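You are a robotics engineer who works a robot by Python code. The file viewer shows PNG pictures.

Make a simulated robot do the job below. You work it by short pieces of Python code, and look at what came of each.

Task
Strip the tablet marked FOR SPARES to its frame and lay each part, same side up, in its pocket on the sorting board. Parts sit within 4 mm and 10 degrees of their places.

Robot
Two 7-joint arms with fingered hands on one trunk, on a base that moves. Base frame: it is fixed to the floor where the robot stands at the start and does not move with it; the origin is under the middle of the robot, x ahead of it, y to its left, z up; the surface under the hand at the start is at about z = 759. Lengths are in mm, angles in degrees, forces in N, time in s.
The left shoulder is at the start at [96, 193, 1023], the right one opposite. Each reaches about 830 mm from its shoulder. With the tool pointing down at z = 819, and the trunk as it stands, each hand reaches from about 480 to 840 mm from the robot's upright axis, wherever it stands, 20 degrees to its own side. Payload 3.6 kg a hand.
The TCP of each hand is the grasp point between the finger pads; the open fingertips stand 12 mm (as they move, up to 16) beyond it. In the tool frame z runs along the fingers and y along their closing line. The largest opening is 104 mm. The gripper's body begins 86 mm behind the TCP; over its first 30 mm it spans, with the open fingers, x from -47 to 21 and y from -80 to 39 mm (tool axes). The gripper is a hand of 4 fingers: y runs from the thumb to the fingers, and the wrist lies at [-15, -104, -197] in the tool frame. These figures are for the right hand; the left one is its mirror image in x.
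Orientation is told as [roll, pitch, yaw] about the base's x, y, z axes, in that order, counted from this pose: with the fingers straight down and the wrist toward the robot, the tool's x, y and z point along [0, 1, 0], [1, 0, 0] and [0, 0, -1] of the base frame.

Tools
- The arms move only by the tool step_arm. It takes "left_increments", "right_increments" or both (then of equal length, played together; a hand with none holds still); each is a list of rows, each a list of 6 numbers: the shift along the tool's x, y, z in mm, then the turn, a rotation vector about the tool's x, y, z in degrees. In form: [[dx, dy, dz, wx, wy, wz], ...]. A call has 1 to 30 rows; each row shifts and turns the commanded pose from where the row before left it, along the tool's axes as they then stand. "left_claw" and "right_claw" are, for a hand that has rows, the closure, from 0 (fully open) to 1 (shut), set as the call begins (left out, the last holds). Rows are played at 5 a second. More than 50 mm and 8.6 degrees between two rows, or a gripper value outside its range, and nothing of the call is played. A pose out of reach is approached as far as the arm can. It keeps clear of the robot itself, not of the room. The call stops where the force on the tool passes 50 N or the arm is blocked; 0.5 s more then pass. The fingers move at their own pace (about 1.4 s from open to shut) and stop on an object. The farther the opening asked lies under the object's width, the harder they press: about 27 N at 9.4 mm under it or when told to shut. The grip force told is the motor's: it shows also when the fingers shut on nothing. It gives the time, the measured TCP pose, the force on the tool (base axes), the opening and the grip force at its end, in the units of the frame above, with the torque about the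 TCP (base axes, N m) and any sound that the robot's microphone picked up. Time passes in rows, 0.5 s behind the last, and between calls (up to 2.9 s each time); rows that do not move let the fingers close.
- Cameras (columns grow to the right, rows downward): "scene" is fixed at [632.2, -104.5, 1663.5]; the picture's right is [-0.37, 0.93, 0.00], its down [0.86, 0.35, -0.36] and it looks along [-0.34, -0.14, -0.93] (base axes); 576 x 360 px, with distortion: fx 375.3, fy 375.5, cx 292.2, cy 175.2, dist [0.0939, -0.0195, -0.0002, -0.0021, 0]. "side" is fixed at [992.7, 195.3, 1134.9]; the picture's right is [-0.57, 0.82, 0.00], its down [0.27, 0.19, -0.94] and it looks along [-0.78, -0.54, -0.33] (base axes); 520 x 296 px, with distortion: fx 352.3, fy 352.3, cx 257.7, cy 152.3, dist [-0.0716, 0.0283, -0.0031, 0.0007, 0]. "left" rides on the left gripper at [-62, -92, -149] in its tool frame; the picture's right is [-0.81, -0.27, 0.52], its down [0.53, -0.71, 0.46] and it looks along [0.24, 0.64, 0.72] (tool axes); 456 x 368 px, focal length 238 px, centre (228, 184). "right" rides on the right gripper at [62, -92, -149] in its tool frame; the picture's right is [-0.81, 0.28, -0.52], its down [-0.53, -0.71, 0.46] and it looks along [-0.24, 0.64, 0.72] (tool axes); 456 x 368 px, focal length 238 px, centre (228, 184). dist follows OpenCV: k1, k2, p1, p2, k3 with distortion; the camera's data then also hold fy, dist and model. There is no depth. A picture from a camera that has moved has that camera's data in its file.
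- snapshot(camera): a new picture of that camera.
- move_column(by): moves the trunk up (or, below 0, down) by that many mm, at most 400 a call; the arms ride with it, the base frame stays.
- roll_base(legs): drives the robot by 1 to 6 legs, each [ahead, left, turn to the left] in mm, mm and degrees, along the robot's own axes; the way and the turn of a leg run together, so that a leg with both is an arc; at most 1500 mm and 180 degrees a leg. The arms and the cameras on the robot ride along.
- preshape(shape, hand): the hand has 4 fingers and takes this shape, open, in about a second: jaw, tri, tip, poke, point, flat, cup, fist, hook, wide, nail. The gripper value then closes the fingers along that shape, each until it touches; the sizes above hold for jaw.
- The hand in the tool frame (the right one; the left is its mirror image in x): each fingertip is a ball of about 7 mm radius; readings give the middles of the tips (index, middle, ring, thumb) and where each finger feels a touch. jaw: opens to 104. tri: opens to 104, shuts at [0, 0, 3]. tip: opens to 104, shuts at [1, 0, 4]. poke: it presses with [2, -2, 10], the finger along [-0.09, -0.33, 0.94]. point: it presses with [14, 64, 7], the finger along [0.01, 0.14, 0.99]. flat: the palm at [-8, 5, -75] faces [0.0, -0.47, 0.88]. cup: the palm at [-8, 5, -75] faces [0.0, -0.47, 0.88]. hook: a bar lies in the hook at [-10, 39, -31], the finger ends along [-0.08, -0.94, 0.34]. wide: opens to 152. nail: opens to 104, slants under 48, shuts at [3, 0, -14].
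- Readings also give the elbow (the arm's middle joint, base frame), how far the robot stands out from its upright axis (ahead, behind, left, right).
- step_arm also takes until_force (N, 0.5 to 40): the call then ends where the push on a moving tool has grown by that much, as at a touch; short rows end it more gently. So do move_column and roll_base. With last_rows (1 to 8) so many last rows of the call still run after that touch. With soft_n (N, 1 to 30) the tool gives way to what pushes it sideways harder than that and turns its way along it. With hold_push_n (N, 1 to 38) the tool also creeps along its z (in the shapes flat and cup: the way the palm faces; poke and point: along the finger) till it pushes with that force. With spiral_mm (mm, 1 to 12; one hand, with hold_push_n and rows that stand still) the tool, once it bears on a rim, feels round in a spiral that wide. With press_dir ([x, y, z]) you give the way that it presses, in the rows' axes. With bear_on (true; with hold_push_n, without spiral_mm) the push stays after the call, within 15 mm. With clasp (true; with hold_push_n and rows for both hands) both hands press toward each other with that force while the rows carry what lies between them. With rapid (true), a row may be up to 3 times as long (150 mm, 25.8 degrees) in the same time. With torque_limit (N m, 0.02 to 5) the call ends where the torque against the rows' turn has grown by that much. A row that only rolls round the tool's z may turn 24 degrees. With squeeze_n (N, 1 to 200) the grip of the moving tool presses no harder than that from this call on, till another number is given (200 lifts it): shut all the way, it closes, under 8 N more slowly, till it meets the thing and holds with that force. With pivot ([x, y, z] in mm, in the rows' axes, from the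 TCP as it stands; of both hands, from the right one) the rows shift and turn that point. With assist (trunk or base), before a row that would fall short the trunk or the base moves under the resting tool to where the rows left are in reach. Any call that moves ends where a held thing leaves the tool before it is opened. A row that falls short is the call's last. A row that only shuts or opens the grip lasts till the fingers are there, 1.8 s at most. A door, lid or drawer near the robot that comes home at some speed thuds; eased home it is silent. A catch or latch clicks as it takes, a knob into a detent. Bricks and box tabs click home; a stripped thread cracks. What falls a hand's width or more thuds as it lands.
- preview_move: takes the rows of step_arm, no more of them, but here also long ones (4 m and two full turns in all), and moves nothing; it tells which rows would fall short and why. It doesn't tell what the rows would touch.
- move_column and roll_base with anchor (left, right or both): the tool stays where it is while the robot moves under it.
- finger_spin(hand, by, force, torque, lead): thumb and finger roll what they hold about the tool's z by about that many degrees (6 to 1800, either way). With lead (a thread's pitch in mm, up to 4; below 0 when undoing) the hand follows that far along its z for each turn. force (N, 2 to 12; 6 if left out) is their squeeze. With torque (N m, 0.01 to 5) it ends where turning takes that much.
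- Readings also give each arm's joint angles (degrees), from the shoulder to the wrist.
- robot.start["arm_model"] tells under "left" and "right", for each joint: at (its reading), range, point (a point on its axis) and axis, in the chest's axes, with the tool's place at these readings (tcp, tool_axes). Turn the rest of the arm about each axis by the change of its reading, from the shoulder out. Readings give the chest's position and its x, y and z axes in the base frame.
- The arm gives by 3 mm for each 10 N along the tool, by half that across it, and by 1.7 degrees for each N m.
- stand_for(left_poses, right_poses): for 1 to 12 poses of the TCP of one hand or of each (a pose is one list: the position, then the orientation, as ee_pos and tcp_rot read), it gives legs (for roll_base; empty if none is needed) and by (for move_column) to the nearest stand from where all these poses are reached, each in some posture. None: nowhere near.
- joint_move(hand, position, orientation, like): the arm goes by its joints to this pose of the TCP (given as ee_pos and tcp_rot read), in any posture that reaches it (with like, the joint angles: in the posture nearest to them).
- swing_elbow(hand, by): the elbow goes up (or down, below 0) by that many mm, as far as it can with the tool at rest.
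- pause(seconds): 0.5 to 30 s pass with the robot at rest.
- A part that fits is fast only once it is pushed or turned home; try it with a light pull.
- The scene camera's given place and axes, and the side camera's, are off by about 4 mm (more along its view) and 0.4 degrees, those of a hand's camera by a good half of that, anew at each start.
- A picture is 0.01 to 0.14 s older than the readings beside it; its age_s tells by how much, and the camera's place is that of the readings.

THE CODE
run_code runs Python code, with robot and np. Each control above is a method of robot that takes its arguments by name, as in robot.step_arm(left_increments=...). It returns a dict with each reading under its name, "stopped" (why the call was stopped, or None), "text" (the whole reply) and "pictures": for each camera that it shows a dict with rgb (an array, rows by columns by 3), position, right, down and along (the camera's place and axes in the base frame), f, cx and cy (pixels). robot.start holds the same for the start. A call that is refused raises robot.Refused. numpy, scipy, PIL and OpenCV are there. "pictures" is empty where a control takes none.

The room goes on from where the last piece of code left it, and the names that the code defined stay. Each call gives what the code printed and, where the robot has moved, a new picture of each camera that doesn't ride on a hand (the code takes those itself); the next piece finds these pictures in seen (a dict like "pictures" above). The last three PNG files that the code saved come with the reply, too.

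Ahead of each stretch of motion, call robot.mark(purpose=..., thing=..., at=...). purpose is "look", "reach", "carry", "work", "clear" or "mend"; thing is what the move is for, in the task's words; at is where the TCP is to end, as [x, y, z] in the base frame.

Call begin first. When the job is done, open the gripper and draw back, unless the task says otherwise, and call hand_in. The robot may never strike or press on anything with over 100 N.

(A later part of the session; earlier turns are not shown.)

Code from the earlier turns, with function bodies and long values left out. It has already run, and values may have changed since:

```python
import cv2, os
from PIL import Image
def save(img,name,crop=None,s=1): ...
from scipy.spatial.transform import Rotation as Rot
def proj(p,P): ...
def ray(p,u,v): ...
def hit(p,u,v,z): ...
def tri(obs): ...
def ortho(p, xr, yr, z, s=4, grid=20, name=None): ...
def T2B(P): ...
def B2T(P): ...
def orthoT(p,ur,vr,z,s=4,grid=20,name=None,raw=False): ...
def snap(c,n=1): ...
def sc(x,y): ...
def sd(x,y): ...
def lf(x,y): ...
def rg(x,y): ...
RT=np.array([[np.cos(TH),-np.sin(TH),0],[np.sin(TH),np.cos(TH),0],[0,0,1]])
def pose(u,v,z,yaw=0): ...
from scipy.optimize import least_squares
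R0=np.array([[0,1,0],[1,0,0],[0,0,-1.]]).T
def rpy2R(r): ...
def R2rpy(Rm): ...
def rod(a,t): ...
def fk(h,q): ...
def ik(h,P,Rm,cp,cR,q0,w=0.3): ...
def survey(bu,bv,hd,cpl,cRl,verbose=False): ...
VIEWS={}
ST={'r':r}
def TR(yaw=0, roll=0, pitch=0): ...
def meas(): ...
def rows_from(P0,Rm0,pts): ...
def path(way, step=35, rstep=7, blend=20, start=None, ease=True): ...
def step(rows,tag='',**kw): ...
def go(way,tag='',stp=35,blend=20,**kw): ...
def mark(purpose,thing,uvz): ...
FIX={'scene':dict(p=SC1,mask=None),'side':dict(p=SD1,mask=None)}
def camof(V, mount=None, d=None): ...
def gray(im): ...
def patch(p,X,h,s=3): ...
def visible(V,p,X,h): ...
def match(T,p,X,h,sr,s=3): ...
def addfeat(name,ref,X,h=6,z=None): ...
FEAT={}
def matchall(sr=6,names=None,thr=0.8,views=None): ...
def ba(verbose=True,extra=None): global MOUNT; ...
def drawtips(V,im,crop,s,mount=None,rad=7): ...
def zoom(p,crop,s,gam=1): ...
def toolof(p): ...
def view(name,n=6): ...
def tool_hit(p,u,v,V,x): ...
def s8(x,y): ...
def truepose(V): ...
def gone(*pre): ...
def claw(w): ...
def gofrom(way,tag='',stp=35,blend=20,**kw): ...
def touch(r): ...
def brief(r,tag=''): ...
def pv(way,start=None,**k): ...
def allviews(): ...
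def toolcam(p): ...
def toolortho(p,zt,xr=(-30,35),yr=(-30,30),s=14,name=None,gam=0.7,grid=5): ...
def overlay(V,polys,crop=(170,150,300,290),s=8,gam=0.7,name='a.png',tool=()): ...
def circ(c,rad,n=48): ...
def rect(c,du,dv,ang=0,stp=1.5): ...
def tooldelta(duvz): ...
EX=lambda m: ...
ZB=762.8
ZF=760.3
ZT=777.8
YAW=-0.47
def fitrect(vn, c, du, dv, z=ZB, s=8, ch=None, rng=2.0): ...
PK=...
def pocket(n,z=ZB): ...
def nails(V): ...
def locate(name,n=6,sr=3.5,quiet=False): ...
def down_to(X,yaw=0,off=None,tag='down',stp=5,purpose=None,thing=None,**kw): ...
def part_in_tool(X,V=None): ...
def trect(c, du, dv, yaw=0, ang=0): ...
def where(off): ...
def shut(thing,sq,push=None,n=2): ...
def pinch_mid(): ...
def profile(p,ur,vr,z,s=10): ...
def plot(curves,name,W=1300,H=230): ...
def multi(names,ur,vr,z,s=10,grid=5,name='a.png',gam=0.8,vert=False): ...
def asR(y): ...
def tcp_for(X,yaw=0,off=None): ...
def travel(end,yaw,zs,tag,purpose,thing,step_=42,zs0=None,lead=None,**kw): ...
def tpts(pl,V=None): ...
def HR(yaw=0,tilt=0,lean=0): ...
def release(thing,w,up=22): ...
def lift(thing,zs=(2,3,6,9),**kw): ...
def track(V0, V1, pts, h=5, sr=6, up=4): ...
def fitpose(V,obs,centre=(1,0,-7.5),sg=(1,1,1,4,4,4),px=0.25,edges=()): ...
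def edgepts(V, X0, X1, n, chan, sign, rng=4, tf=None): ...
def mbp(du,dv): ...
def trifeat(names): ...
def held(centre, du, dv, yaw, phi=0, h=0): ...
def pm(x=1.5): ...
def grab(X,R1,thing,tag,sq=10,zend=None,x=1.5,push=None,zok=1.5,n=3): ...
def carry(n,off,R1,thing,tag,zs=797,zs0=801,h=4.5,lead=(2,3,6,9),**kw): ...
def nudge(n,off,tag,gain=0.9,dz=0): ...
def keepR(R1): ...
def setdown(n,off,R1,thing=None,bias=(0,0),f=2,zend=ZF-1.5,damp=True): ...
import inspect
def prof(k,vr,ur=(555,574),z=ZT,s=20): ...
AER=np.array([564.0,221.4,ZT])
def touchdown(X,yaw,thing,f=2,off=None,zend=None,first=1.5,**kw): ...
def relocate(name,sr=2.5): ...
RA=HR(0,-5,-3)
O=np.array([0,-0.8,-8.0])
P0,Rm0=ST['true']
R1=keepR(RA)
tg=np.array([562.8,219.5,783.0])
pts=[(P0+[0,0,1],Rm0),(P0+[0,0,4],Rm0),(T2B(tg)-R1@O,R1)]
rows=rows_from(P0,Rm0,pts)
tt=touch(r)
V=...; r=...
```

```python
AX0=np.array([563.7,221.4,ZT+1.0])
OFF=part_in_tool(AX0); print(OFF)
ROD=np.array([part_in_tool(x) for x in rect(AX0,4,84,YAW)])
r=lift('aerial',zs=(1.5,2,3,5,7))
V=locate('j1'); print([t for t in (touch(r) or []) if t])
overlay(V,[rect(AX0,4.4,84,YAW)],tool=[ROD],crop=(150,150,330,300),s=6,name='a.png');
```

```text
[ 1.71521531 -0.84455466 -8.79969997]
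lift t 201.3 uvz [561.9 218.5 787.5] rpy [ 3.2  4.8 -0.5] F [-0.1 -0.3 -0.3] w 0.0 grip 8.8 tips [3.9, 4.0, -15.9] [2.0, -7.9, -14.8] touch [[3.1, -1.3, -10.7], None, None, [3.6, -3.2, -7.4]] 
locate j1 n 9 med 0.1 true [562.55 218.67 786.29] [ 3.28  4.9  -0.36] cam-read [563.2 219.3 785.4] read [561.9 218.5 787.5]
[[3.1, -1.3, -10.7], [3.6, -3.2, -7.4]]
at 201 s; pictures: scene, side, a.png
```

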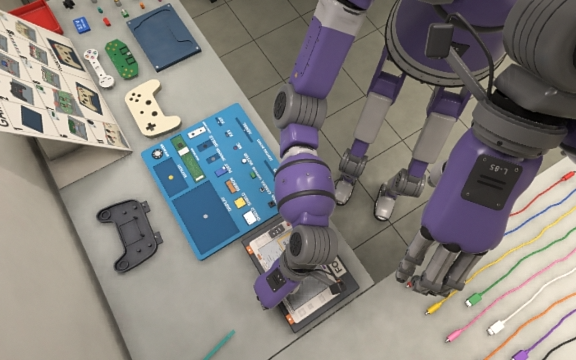

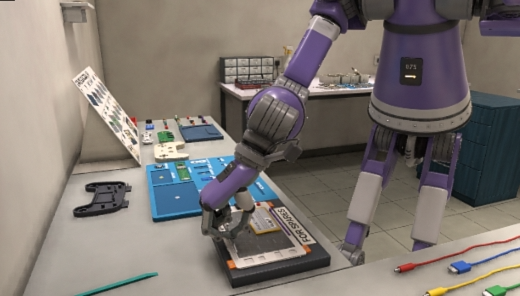

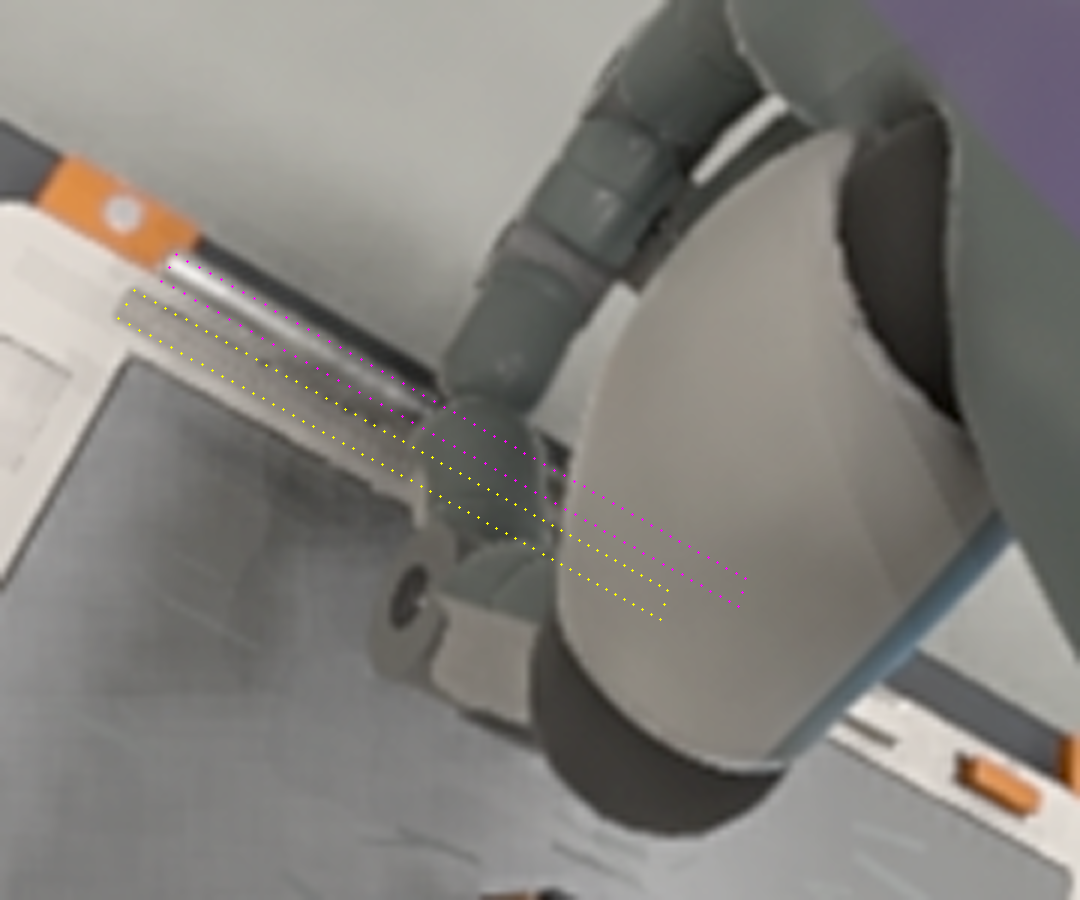

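```python
ps=camof(dict(p=snap('side',12),d=FIX['side']['d'])); pc=camof(dict(p=snap('scene',12),d=FIX['scene']['d'])); pl=snap('left',6)
blk=where(np.array([OFF[0],-2.2,-9.0]))+[0,-37.5,0]; print(blk)
ims=[]
for p in (ps,pc,pl):
    uv=proj(p,T2B(blk)); print(uv, np.linalg.norm(p['position']-T2B(blk)))
    x,y=np.round(uv).astype(int)
    if 20<x<p['rgb'].shape[1]-20 and 20<y<p['rgb'].shape[0]-20:
        ims.append(zoom(p,(x-20,y-20,x+20,y+20),16,0.8))
Image.fromarray(np.hstack(ims)).save('a.png')
Image.fromarray(pl['rgb'].astype(np.uint8)).save('b.png')
ims=[toolortho(VIEWS[k]['p'],-9,(-25,50),(-12,12),s=20) for k in ('i9','j1')]
Image.fromarray(np.vstack(ims)).save('c.png')
```

```text
[561.14 182.38 795.52]
[225.06783316 225.73308999] 658.4524996162341
[273.57217306 278.77509632] 868.3644667257661
[390.09162564 226.2032425 ] 628.8850769760933
at 201 s; pictures: a.png, b.png, c.png
```

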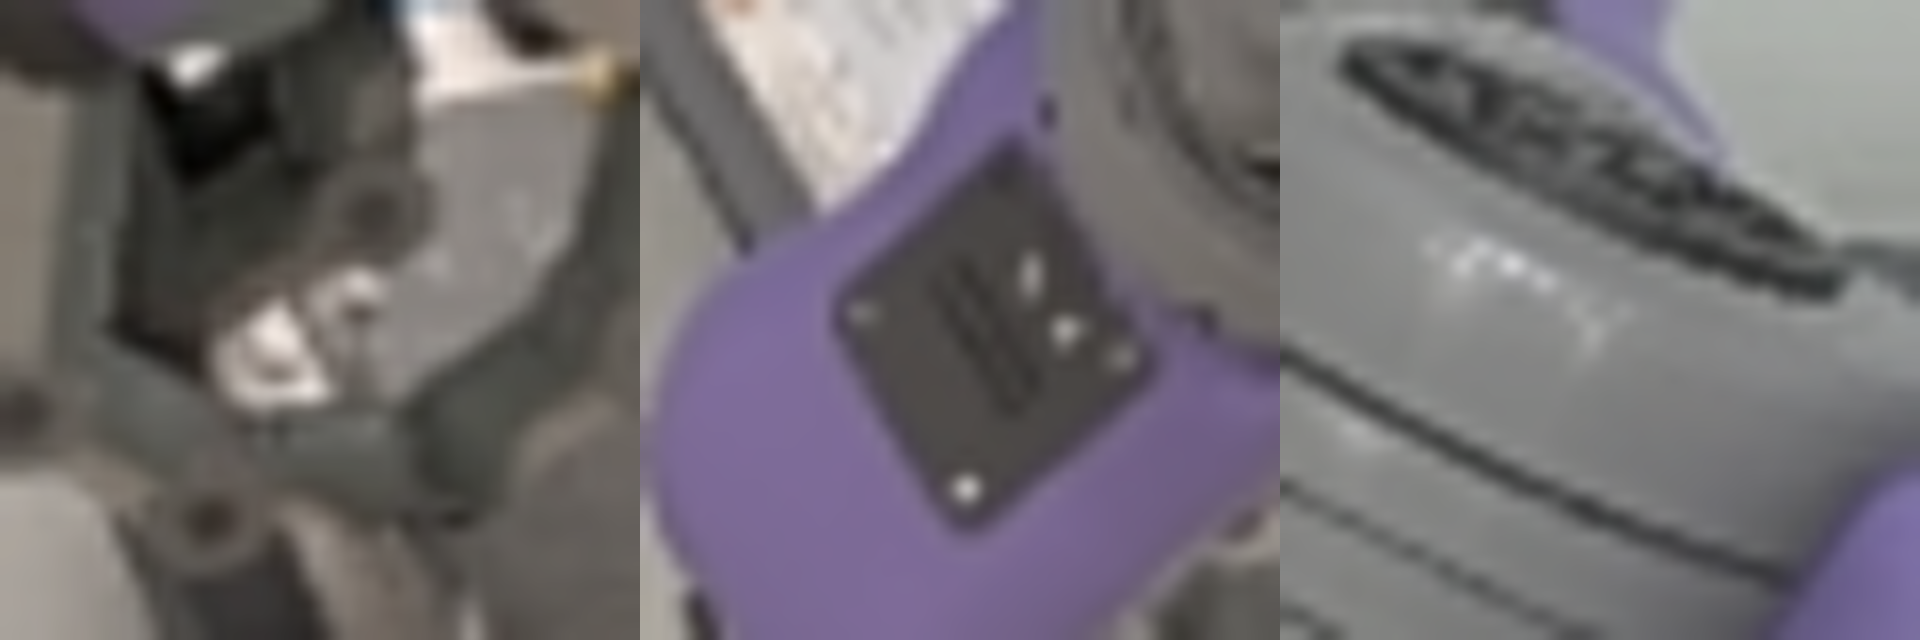

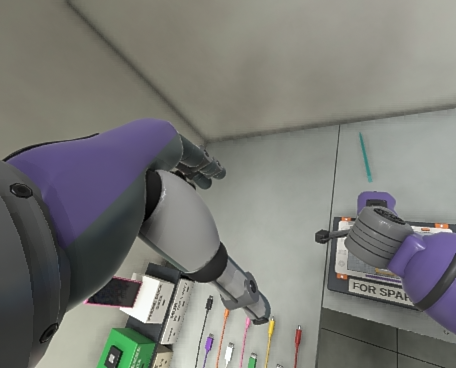

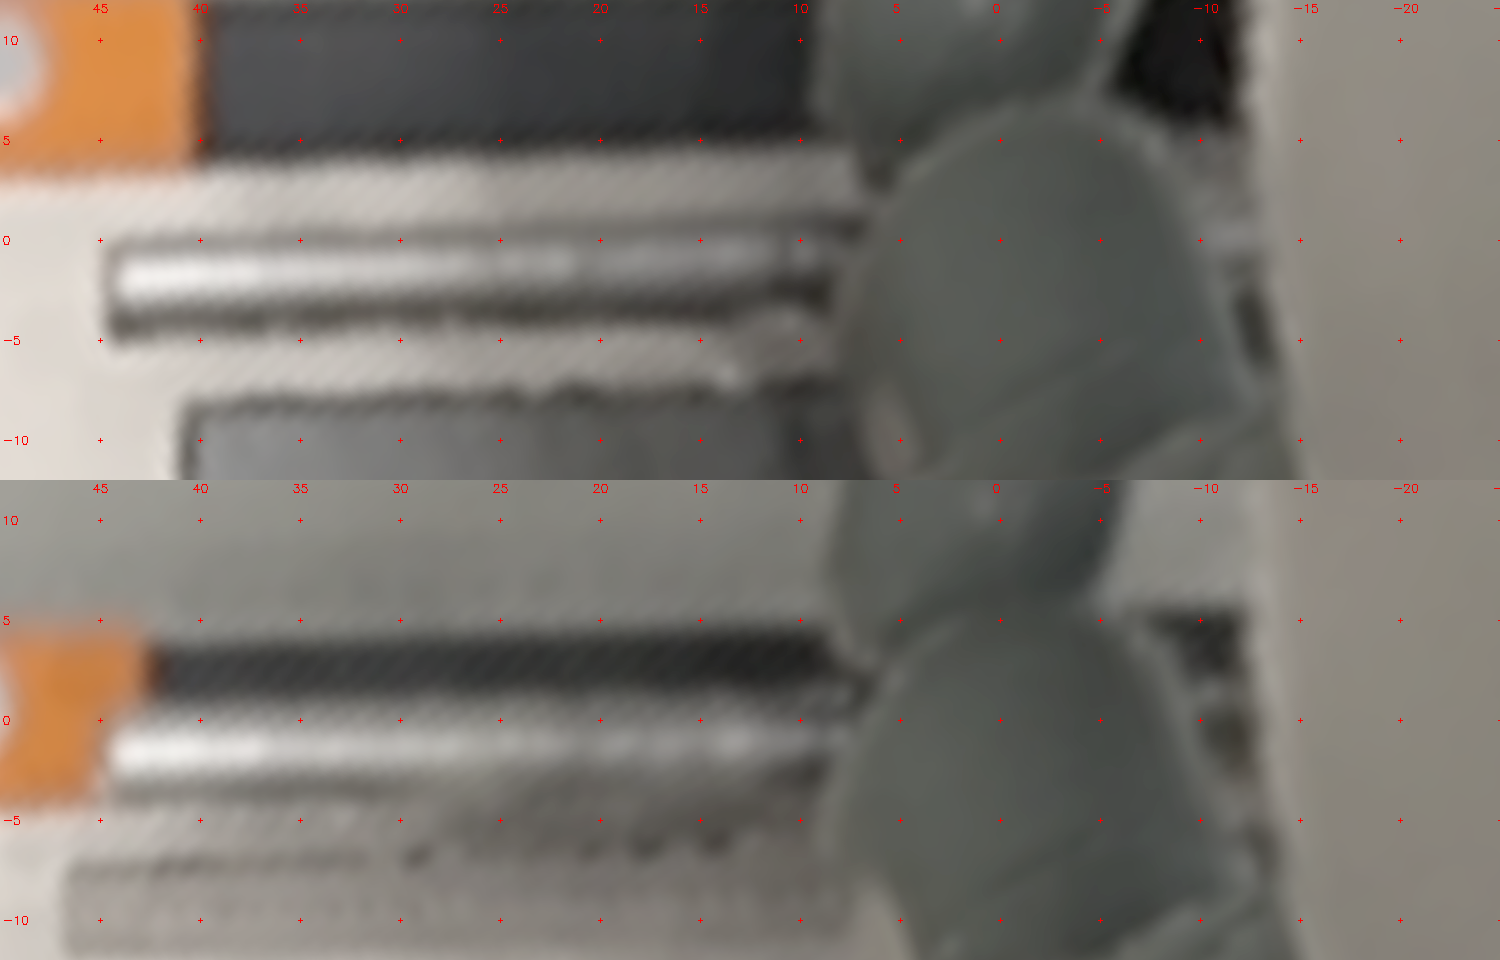

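```python
def box_pts(c0,roll,dv=(-42,-34),du=(-2,2),dz=(-2,4.2)):
    a=np.radians(roll); P=[]
    for v in dv:
        for u in du:
            for z in dz: P.append([c0[0]+u*np.cos(a)-z*np.sin(a)+v*np.tan(np.radians(-YAW)),c0[1]+v,c0[2]+u*np.sin(a)+z*np.cos(a)])
    return np.array(P)
c0=where(np.array([OFF[0],-2.0,-10.0])); print(c0)
def drawbox(im,p,P,crop,s,col):
    q=(proj(p,T2B(P))+.5-np.array(crop[:2]))*s-.5
    for i in range(8):
        for j in range(i+1,8):
            if bin(i^j).count('1')==1: cv2.line(im,tuple(np.round(q[i]).astype(int)),tuple(np.round(q[j]).astype(int)),col,1)
crop=(215,214,239,246); s=22; ims=[]
for roll in (None,0,60):
    im=np.ascontiguousarray(zoom(ps,crop,s,0.9))
    if roll is not None:
        drawbox(im,ps,box_pts(c0,roll),crop,s,(255,255,0)); drawbox(im,ps,box_pts(c0,0,(-34,42),(-1.5,1.5),(-1.5,1.5)),crop,s,(255,0,255))
        drawbox(im,ps,box_pts(np.array([562.9,152,ZT]),0,(-13.5,13.5),(-2,2),(0,4)),crop,s,(0,255,255))
    ims.append(im)
p0=camof(FIX['side2']); im=np.ascontiguousarray(zoom(p0,crop,s,0.9)); drawbox(im,p0,box_pts(AX0,0),crop,s,(255,255,0)); drawbox(im,p0,box_pts(np.array([562.9,152,ZT]),0,(-13.5,13.5),(-2,2),(0,4)),crop,s,(0,255,255)); ims.append(im)
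Image.fromarray(np.hstack(ims)).save('a.png')
```

```text
[561.43 219.82 796.5 ]
at 201 s; pictures: none, as the robot has not moved
```

```python
Image.fromarray(np.vstack([np.hstack(ims[:2]),np.hstack(ims[2:])])).save('b.png')
```

```text
at 201 s; pictures: b.png
```

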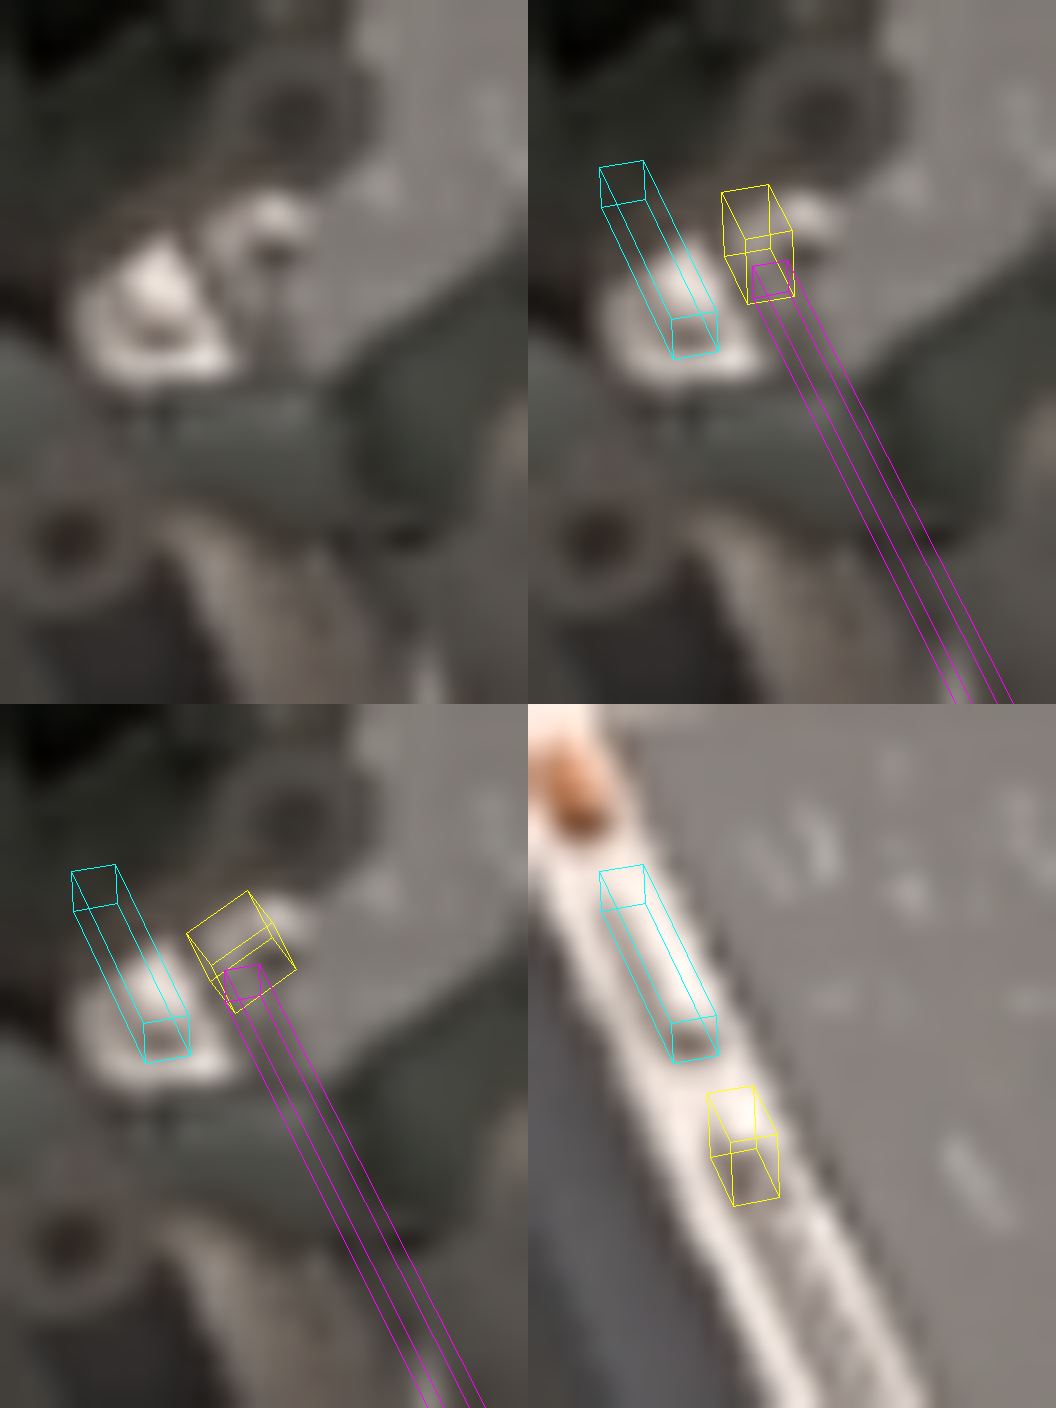

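```python
crop=(218,215,252,268); s=18; ims=[]
for k in (0,1):
    im=np.ascontiguousarray(zoom(ps,crop,s,0.9))
    if k: drawbox(im,ps,box_pts(c0,0),crop,s,(255,255,0)); drawbox(im,ps,box_pts(c0,0,(-34,42),(-1.5,1.5),(-1.5,1.5)),crop,s,(255,0,255))
    ims.append(im)
im=np.ascontiguousarray(zoom(p0,crop,s,0.9)); drawbox(im,p0,box_pts(AX0,0),crop,s,(255,255,0)); drawbox(im,p0,box_pts(AX0,0,(-34,42),(-1.5,1.5),(-1.5,1.5)),crop,s,(255,0,255)); ims.append(im)
Image.fromarray(np.hstack(ims)).save('a.png')
uv=proj(pc,T2B(c0+[0,35,0])); x,y=np.round(uv).astype(int); crop2=(x-18,y-18,x+18,y+18)
ims=[np.ascontiguousarray(zoom(pc,crop2,20,0.9)) for _ in range(2)]; drawbox(ims[1],pc,box_pts(c0,0,(-34,42),(-2,2),(-1,1)),crop2,20,(255,0,255))
Image.fromarray(np.hstack(ims)).save('b.png')
```

```text
at 201 s; pictures: a.png, b.png
```

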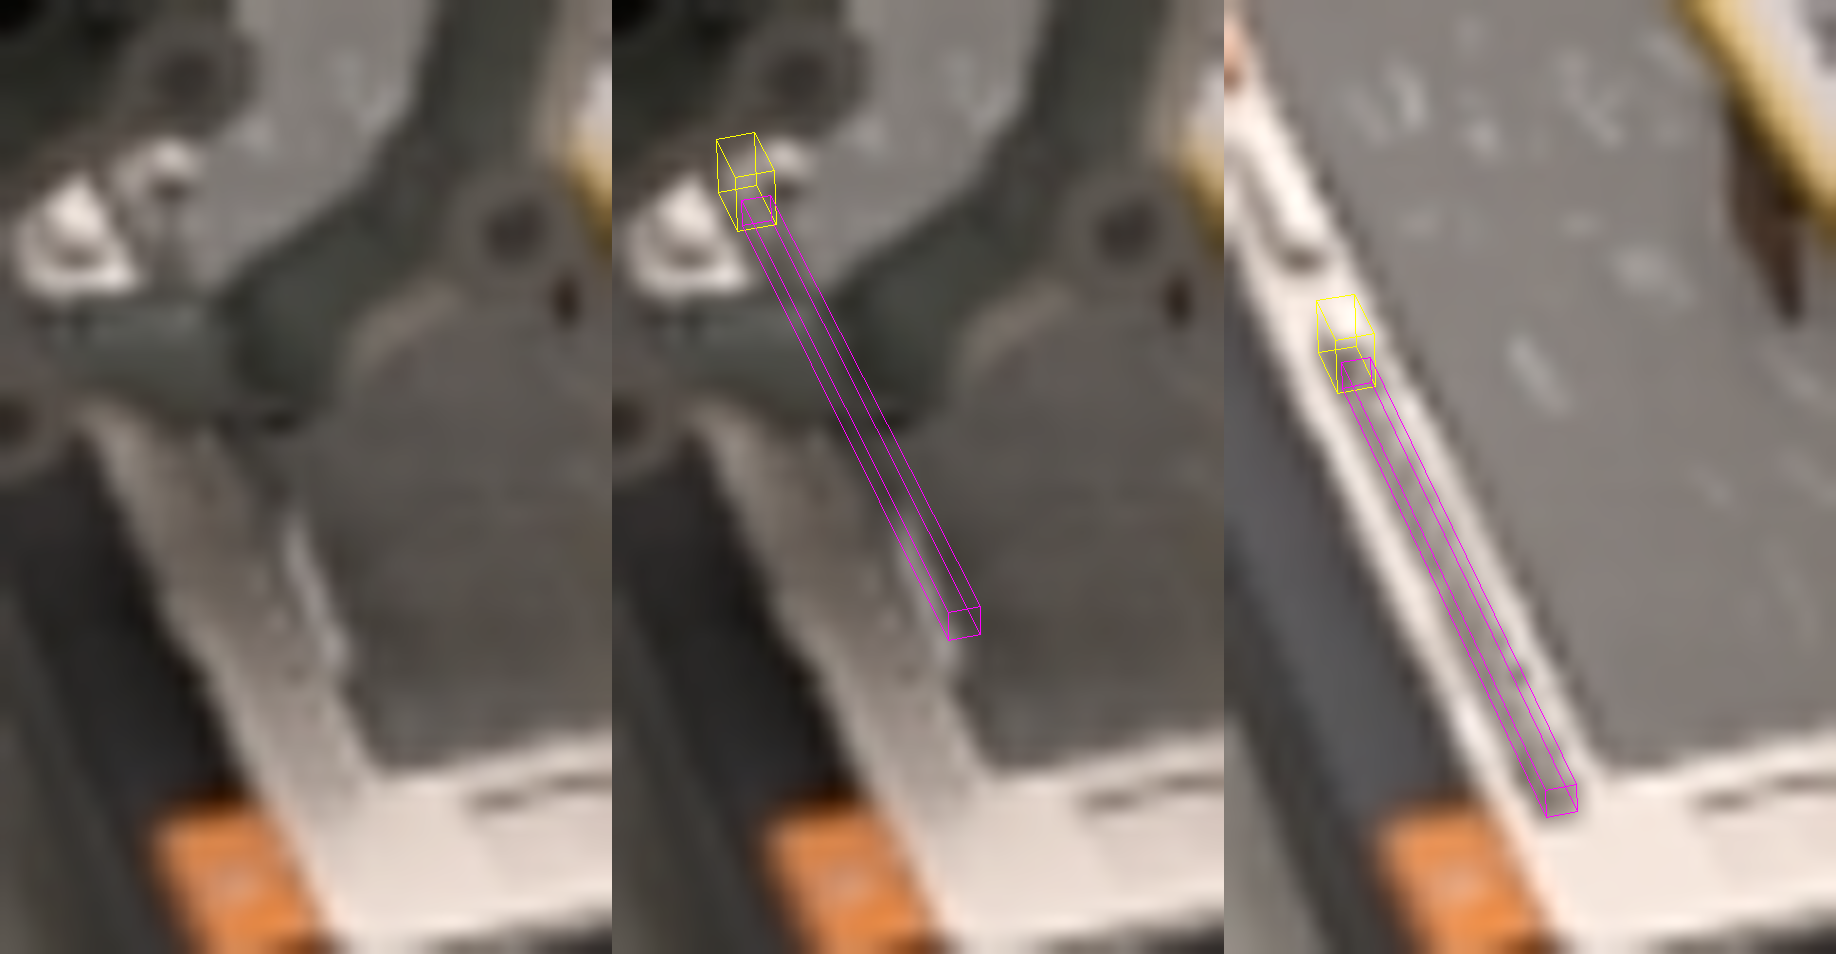

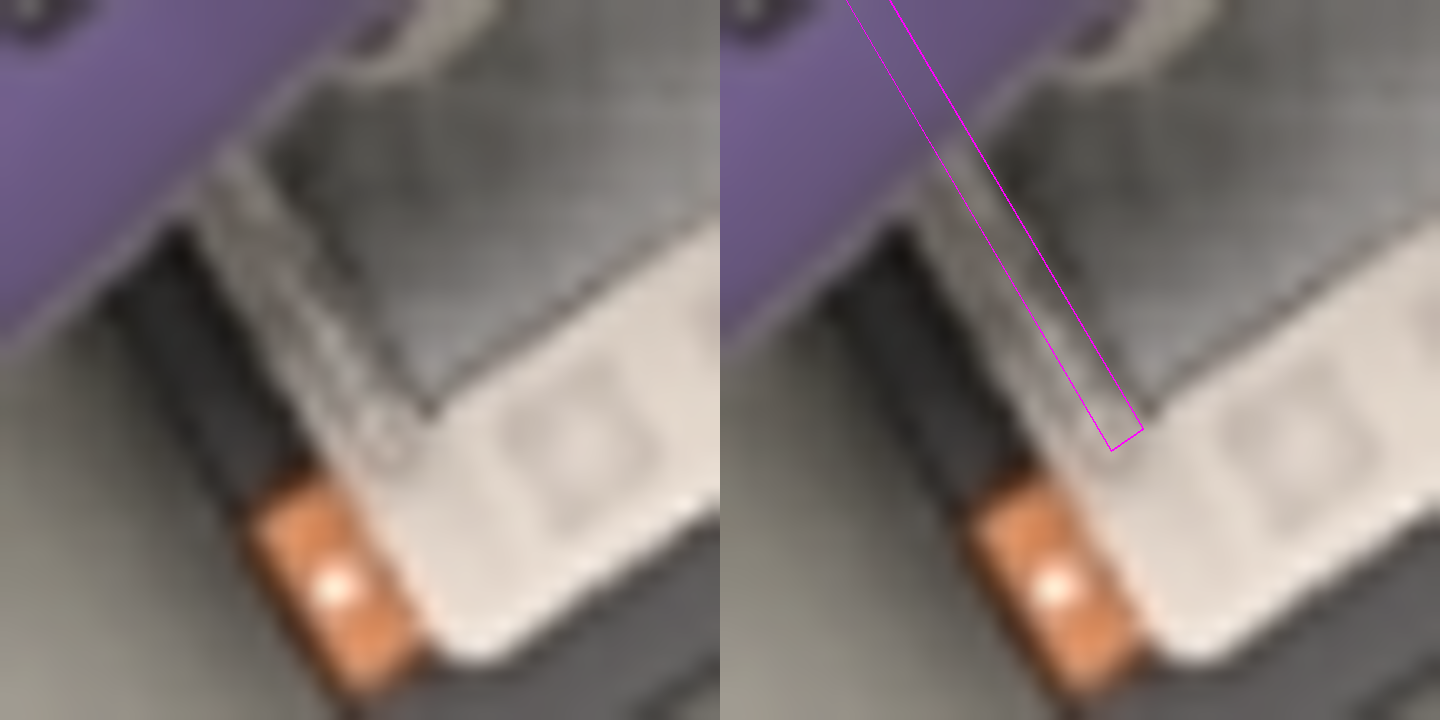

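```python
P0,Rm0=ST['true']; tc=toolcam(VIEWS['j1']['p'])
def zp(x,y,crop,s): return np.array([(x+.5)/s-.5+crop[0],(y+.5)/s-.5+crop[1]])
def app(Q,zt=-9):  # apparent place on the tool plane zt, seen from the hand camera
    c=tc['position']; return (c+(Q-c)*(zt-c[2])/(Q[2]-c[2]))[:2]
def rodf(x):
    C=x[:3]; D=np.array([1,x[3],x[4]]); D/=np.linalg.norm(D); W=lambda s,up=0:P0+Rm0@(C+D*s)+[0,0,up]
    e=[]
    e+=list((app(C+D*42)-[44.5,-1.75])/0.25); e.append((app(C+D*10)[1]+0.75)/0.35)
    e+=list((proj(ps,W(42))-zp(322,675,crop,18))/0.5)
    e+=list((proj(ps,W(-34,1.1))-zp(179,172,crop,18))/0.6)
    e+=list((proj(pc,W(42))-zp(388,452,crop2,20))/0.5)
    e+=[(C[1]+2.0)/0.6,(C[2]+9.5)/1.0]
    return np.array(e)
s_=least_squares(rodf,[2,-2,-9.5,0.05,0.05]); print(np.round(s_.x,3),np.round(s_.fun,1))
OFF=s_.x[:3].copy(); D=np.array([1,s_.x[3],s_.x[4]]); D/=np.linalg.norm(D)
Db=B2T(Rm0@D); print('bench dir',Db,np.degrees(np.arctan2(Db[0],Db[1]))+YAW,np.degrees(np.arcsin(Db[2])))
want=T2B(np.array([np.sin(np.radians(-YAW)),np.cos(np.radians(YAW)),0]))
a=np.cross(Rm0@D,want); Rfix=Rot.from_rotvec(a/np.linalg.norm(a)*np.arcsin(np.linalg.norm(a))).as_matrix()
RP=Rot.from_rotvec(want*np.radians(5)).as_matrix()@Rfix@Rm0
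print(np.round(Rot.from_matrix(RT.T@RP@R0.T).as_euler('xyz',degrees=True),1))
for k in VIEWS:
    uv=proj(camof(VIEWS[k]),T2B([[422.8,-151,ZB],[422.8,-237,ZB]]))
    if ((uv>0)&(uv<[456,368])).all(): print(k,np.round(uv).tolist(),end='; ')
multi(['scene2'],(405,480),(-270,-130),ZB,s=8,name='a.png')
```

```text
[  2.585  -1.796 -10.327   0.085   0.159] [ 0.   0.1 -1.  -0.3 -0.4 -1.1 -0.4 -0.5  1.1  0.3 -0.8]
bench dir [ 0.0813074   0.99092766 -0.10701158] 4.220713862157174 -6.143074893014443
[9.9 9.6 4.4]
l4 [[150.0, 77.0], [97.0, 138.0]]; l5 [[154.0, 70.0], [98.0, 127.0]]; l6 [[147.0, 90.0], [95.0, 148.0]];
at 201 s; pictures: a.png
```

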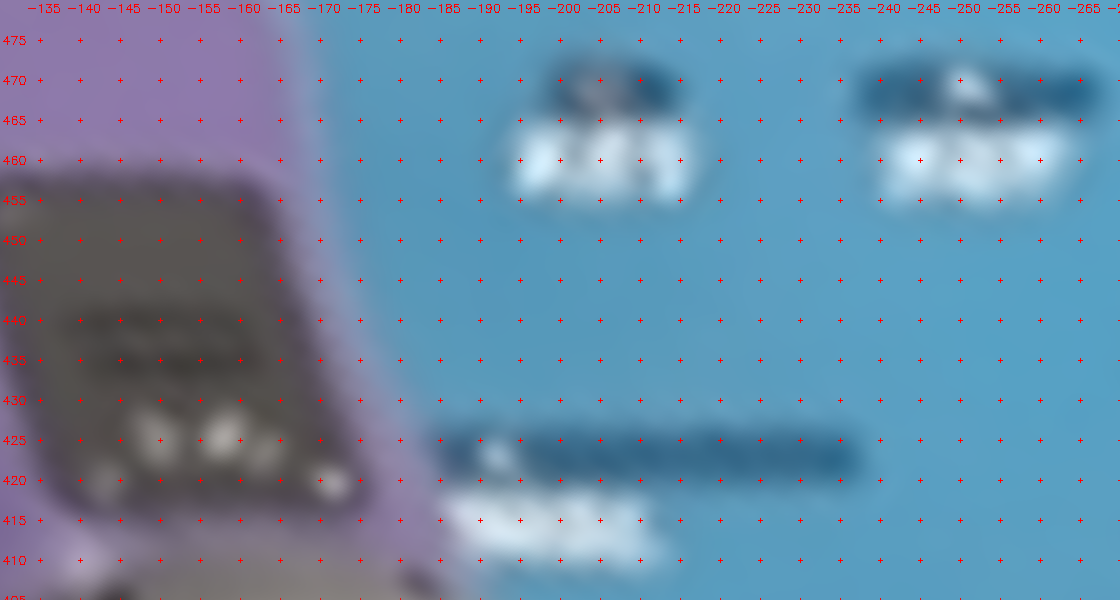

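```python
multi(['l4','l6'],(410,480),(-275,-140),ZB,s=8,name='a.png',vert=True)
FIX['scene3']=dict(p=snap('scene',10),d=FIX['scene']['d'])
for k in ['l4','l6','scene3']:
    print(k,fitrect(k,(422.8,-194),6.6,86.6),fitrect(k,(468.6,-206.4),6.6,15.6),fitrect(k,(468.1,-252.4),6.6,29.6))
print('stylus',fitrect('scene3',(424.3,-34.1),6.6,106.6), 'ear',fitrect('scene3',(469,-160.4),11,11))
```

```text
l4 [ 422.76 -194.52    6.91   86.29] [ 468.54 -206.85    6.77   15.37] [ 468.09 -252.63    6.84   29.38]
l6 [ 422.75 -194.41    6.9    86.23] [ 467.77 -206.73    8.35   15.39] [ 468.18 -252.65    6.79   29.5 ]
scene3 [ 422.72 -194.19    7.62   87.36] [ 468.41 -206.29    7.88   15.73] [ 468.15 -252.1     8.38   30.12]
code31:12: RuntimeWarning: invalid value encountered in scalar divide
  m=np.abs(t-sg*d/2)<rng; gg=np.where(m,-sg*g,-1e9); i=gg.argmax(); w=np.clip(-sg*g[i-5:i+6],0,None)**3; ed.append((t[i-5:i+6]*w).sum()/w.sum())
stylus [423.91    nan   6.99    nan] ear [ 468.69 -160.21   12.26   11.49]
at 201 s; pictures: a.png
```

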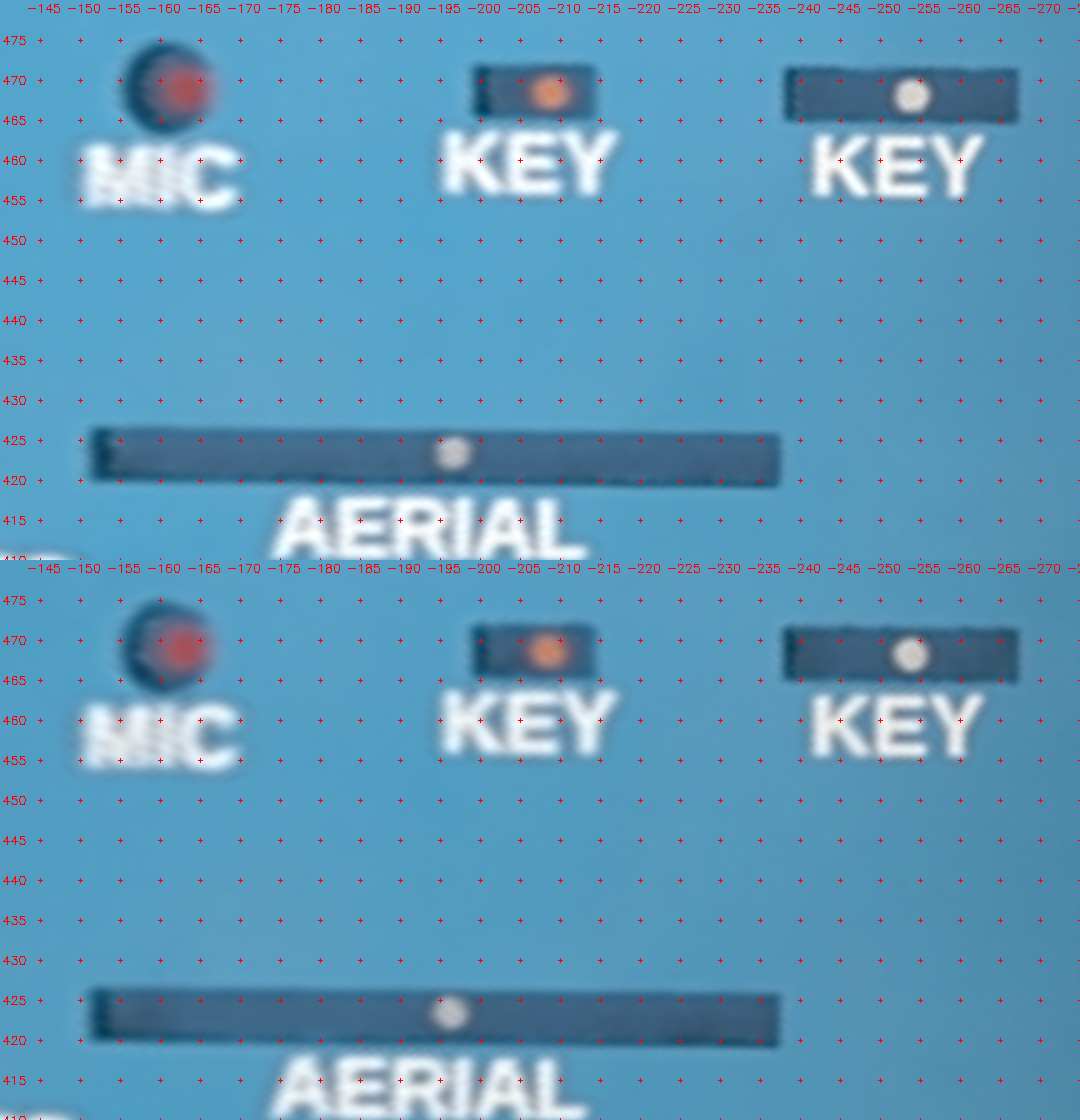

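```python
PK['aerial']=(422.75,-194.35,6.6,86.5); PK['key1']=(468.55,-206.6,6.6,15.6); PK['key2']=(468.15,-252.5,6.6,29.6)
new=[('z_AE',[414,-180,ZB],6),('z_AL',[414,-206,ZB],6),('z_K1',[459.5,-201,ZB],5),('z_K2',[459,-247,ZB],5),('z_MI',[458,-156,ZB],5)]
for k,X,h in new: addfeat(k,'l4',X,h=h)
matchall(2.5,names=[k for k,_,_ in new],thr=0.85); trifeat([k for k,_,_ in new]); print()
print([k for k,F in FEAT.items() if 'gone' not in F and F['X'][1]<-100 and F['X'][0]<500])
u,v=PK['aerial'][:2]
r=travel(tcp_for((u,v,ZB+9),RP,OFF),RP,800,'carry','carry','aerial',zs0=802,step_=30) if 'step_' in inspect.signature(travel).parameters else travel(tcp_for((u,v,ZB+9),RP,OFF),RP,800,'carry','carry','aerial',zs0=802)
V=locate('j2'); print(where(OFF),where(OFF+42*D),where(OFF-42*D),touch(r))
RODM=np.array([OFF+s*D+[0,y,0] for s in np.arange(-42,42.1,2) for y in (-2.3,2.3)])
overlay(V,[pocket('aerial')],tool=[RODM],crop=(160,165,300,290),s=8,name='a.png');
ims=[toolortho(VIEWS[k]['p'],-9,(-25,55),(-14,10),s=20) for k in ('j1','j2')]
Image.fromarray(np.vstack(ims)).save('c.png')
```

```text
z_AE [ 414.  -180.   762.9] 7 med 0.03 | z_AL [ 414.  -206.   762.8] 4 med 0.05 | z_K1 [ 459.5 -201.   762.9] 10 med 0.07 | z_K2 [ 459.  -247.   762.9] 6 med 0.08 | z_MI [ 457.9 -156.   762.8] 6 med 0.04 | 
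['d_mic', 'bt20', 'bs3', 'bs4', 'bs5', 'bs6', 'bs7', 'z_AE', 'z_AL', 'z_K1', 'z_K2', 'z_MI']
carry t 205.4 uvz [ 424.  -192.5  762.3] rpy [9.6 9.9 4.3] F [-0.1 -0.1  0.9] w 0.0 grip 8.6 tips [4.1, 5.3, -14.1] [1.9, -8.5, -14.3] touch [[2.2, -1.3, -10.8], None, None, [1.1, -2.2, -6.9]] 
locate j2 n 33 med 0.07 true [ 423.12 -192.61  761.57] [9.66 9.8  4.28] cam-read [ 423.  -192.3  761.6] read [ 424.  -192.5  762.3]
[ 423.09 -191.8   772.34] [ 423.51 -149.8   772.17] [ 422.68 -233.79  772.5 ] [[2.2, -1.3, -10.8], None, None, [1.1, -2.2, -6.9]]
at 205 s; pictures: scene, side, a.png, c.png
```

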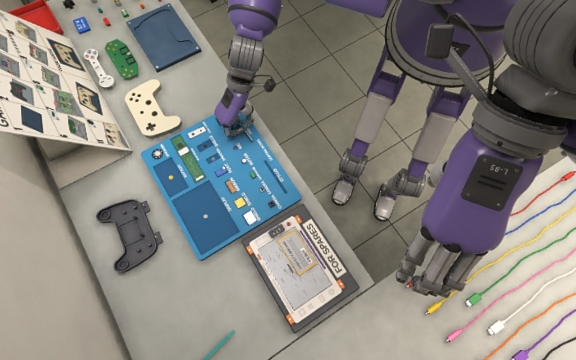

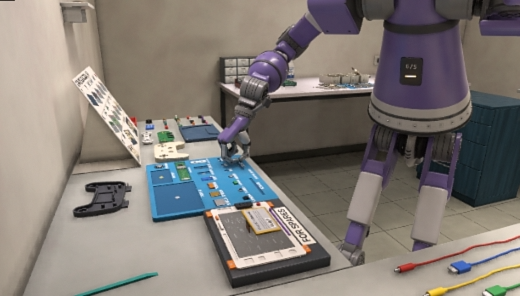

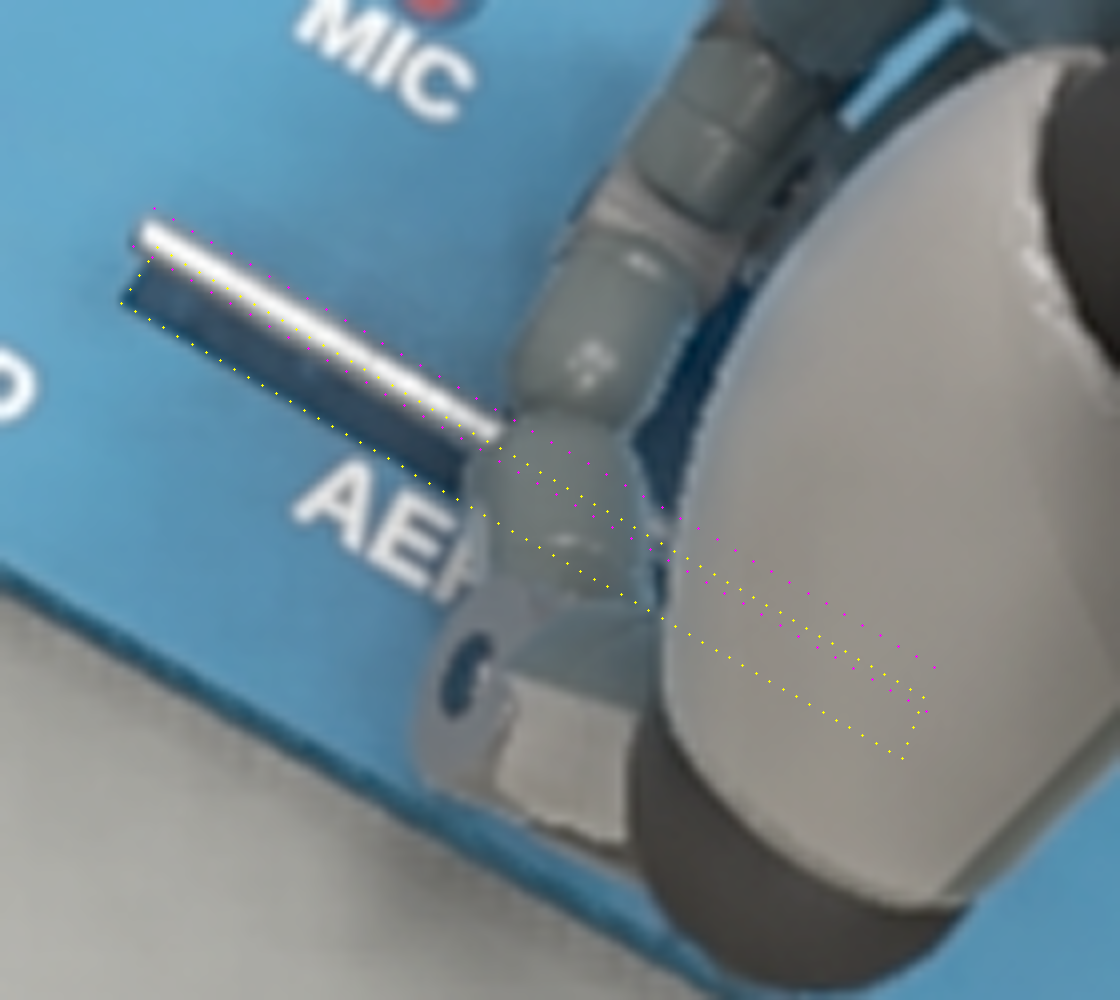

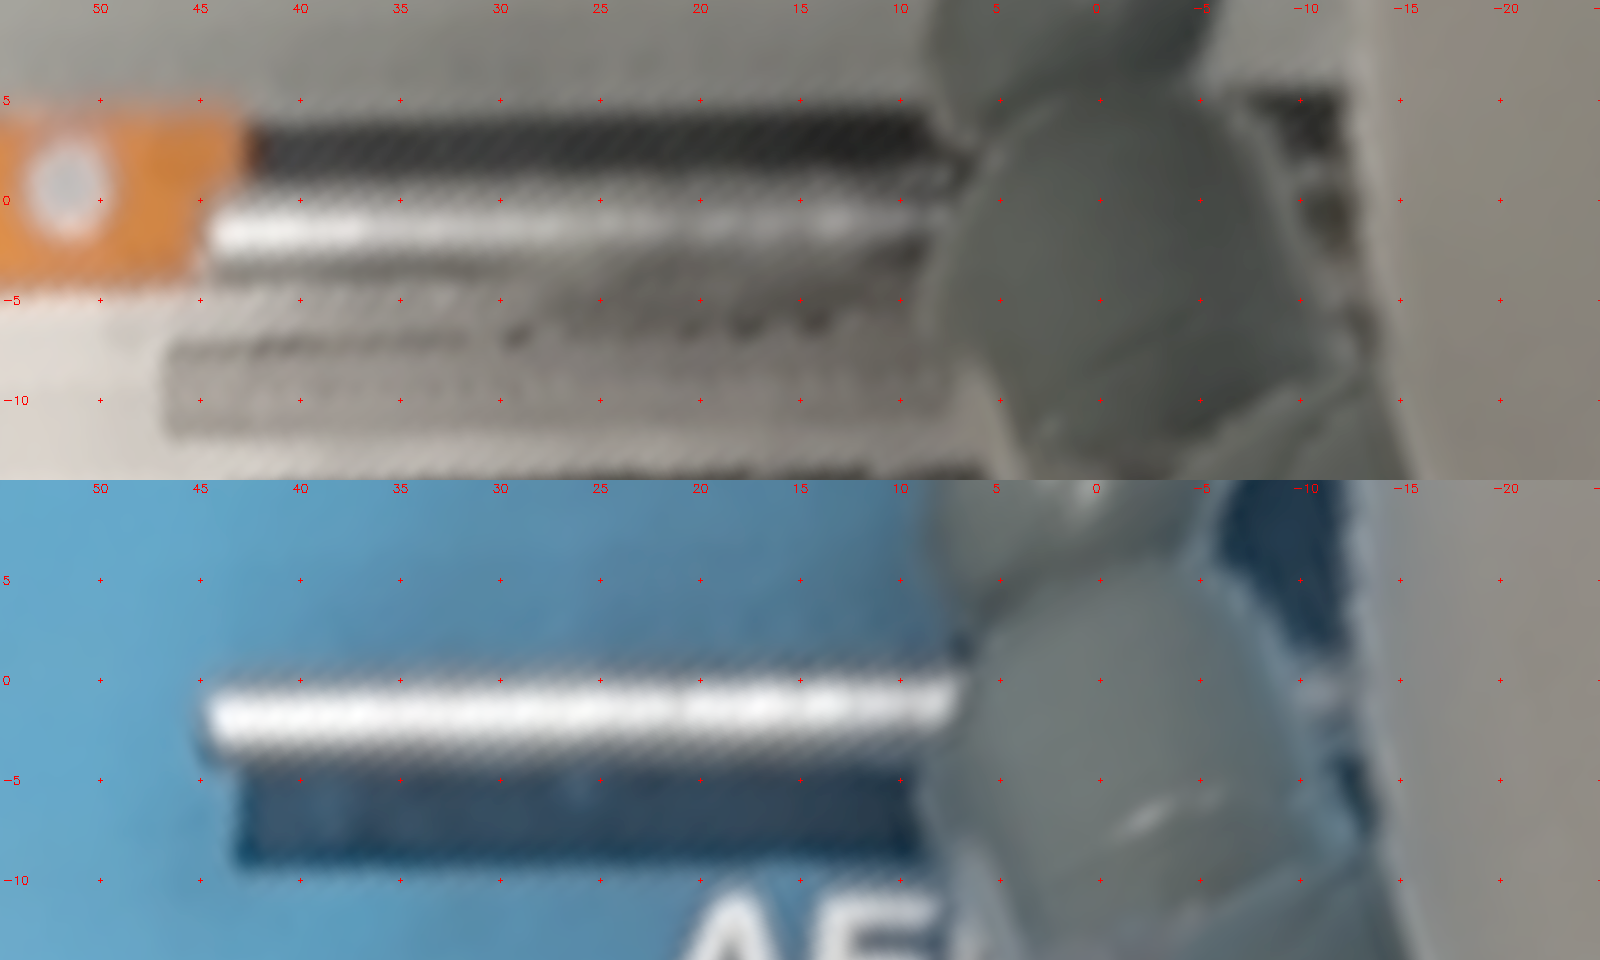

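```python
OFF=OFF+0.3*D
r=setdown('aerial',OFF,RP,'aerial',zend=ZF+0.5)
V=locate('j3'); V['skip']=True; print(where(OFF),where(OFF+42*D),where(OFF-42*D),[where(t) for t in touch(r) if t])
overlay(V,[pocket('aerial')],tool=[RODM],crop=(160,165,300,290),s=8,name='a.png');
multi(['j3'],(410,436),(-215,-145),ZB,s=20,name='b.png')
```

```text
set t 207.5 uvz [ 424.9 -195.5  755.6] rpy [9.4 9.7 4.2] F [-1.3 -0.7  0.5] w 0.0 grip 8.9 tips [4.1, 3.9, -15.7] [1.9, -8.3, -14.9] touch [[2.6, -0.8, -11.1], None, None, [1.6, -2.8, -7.4]] STOP stopped in row 8 (right hand): the force on the tool changed by as much as was asked; the commanded pose now l
locate j3 n 32 med 0.07 true [ 423.2  -196.17  755.72] [9.57 9.78 4.2 ] cam-read [ 424.1 -195.7  755.1] read [ 424.9 -195.5  755.6]
[ 423.18 -195.04  766.48] [ 423.64 -153.04  766.26] [ 422.72 -237.04  766.71] [array([ 424.29, -195.37,  767.07]), array([ 421.71, -195.93,  763.65])]
at 208 s; pictures: scene, side, a.png, b.png
```

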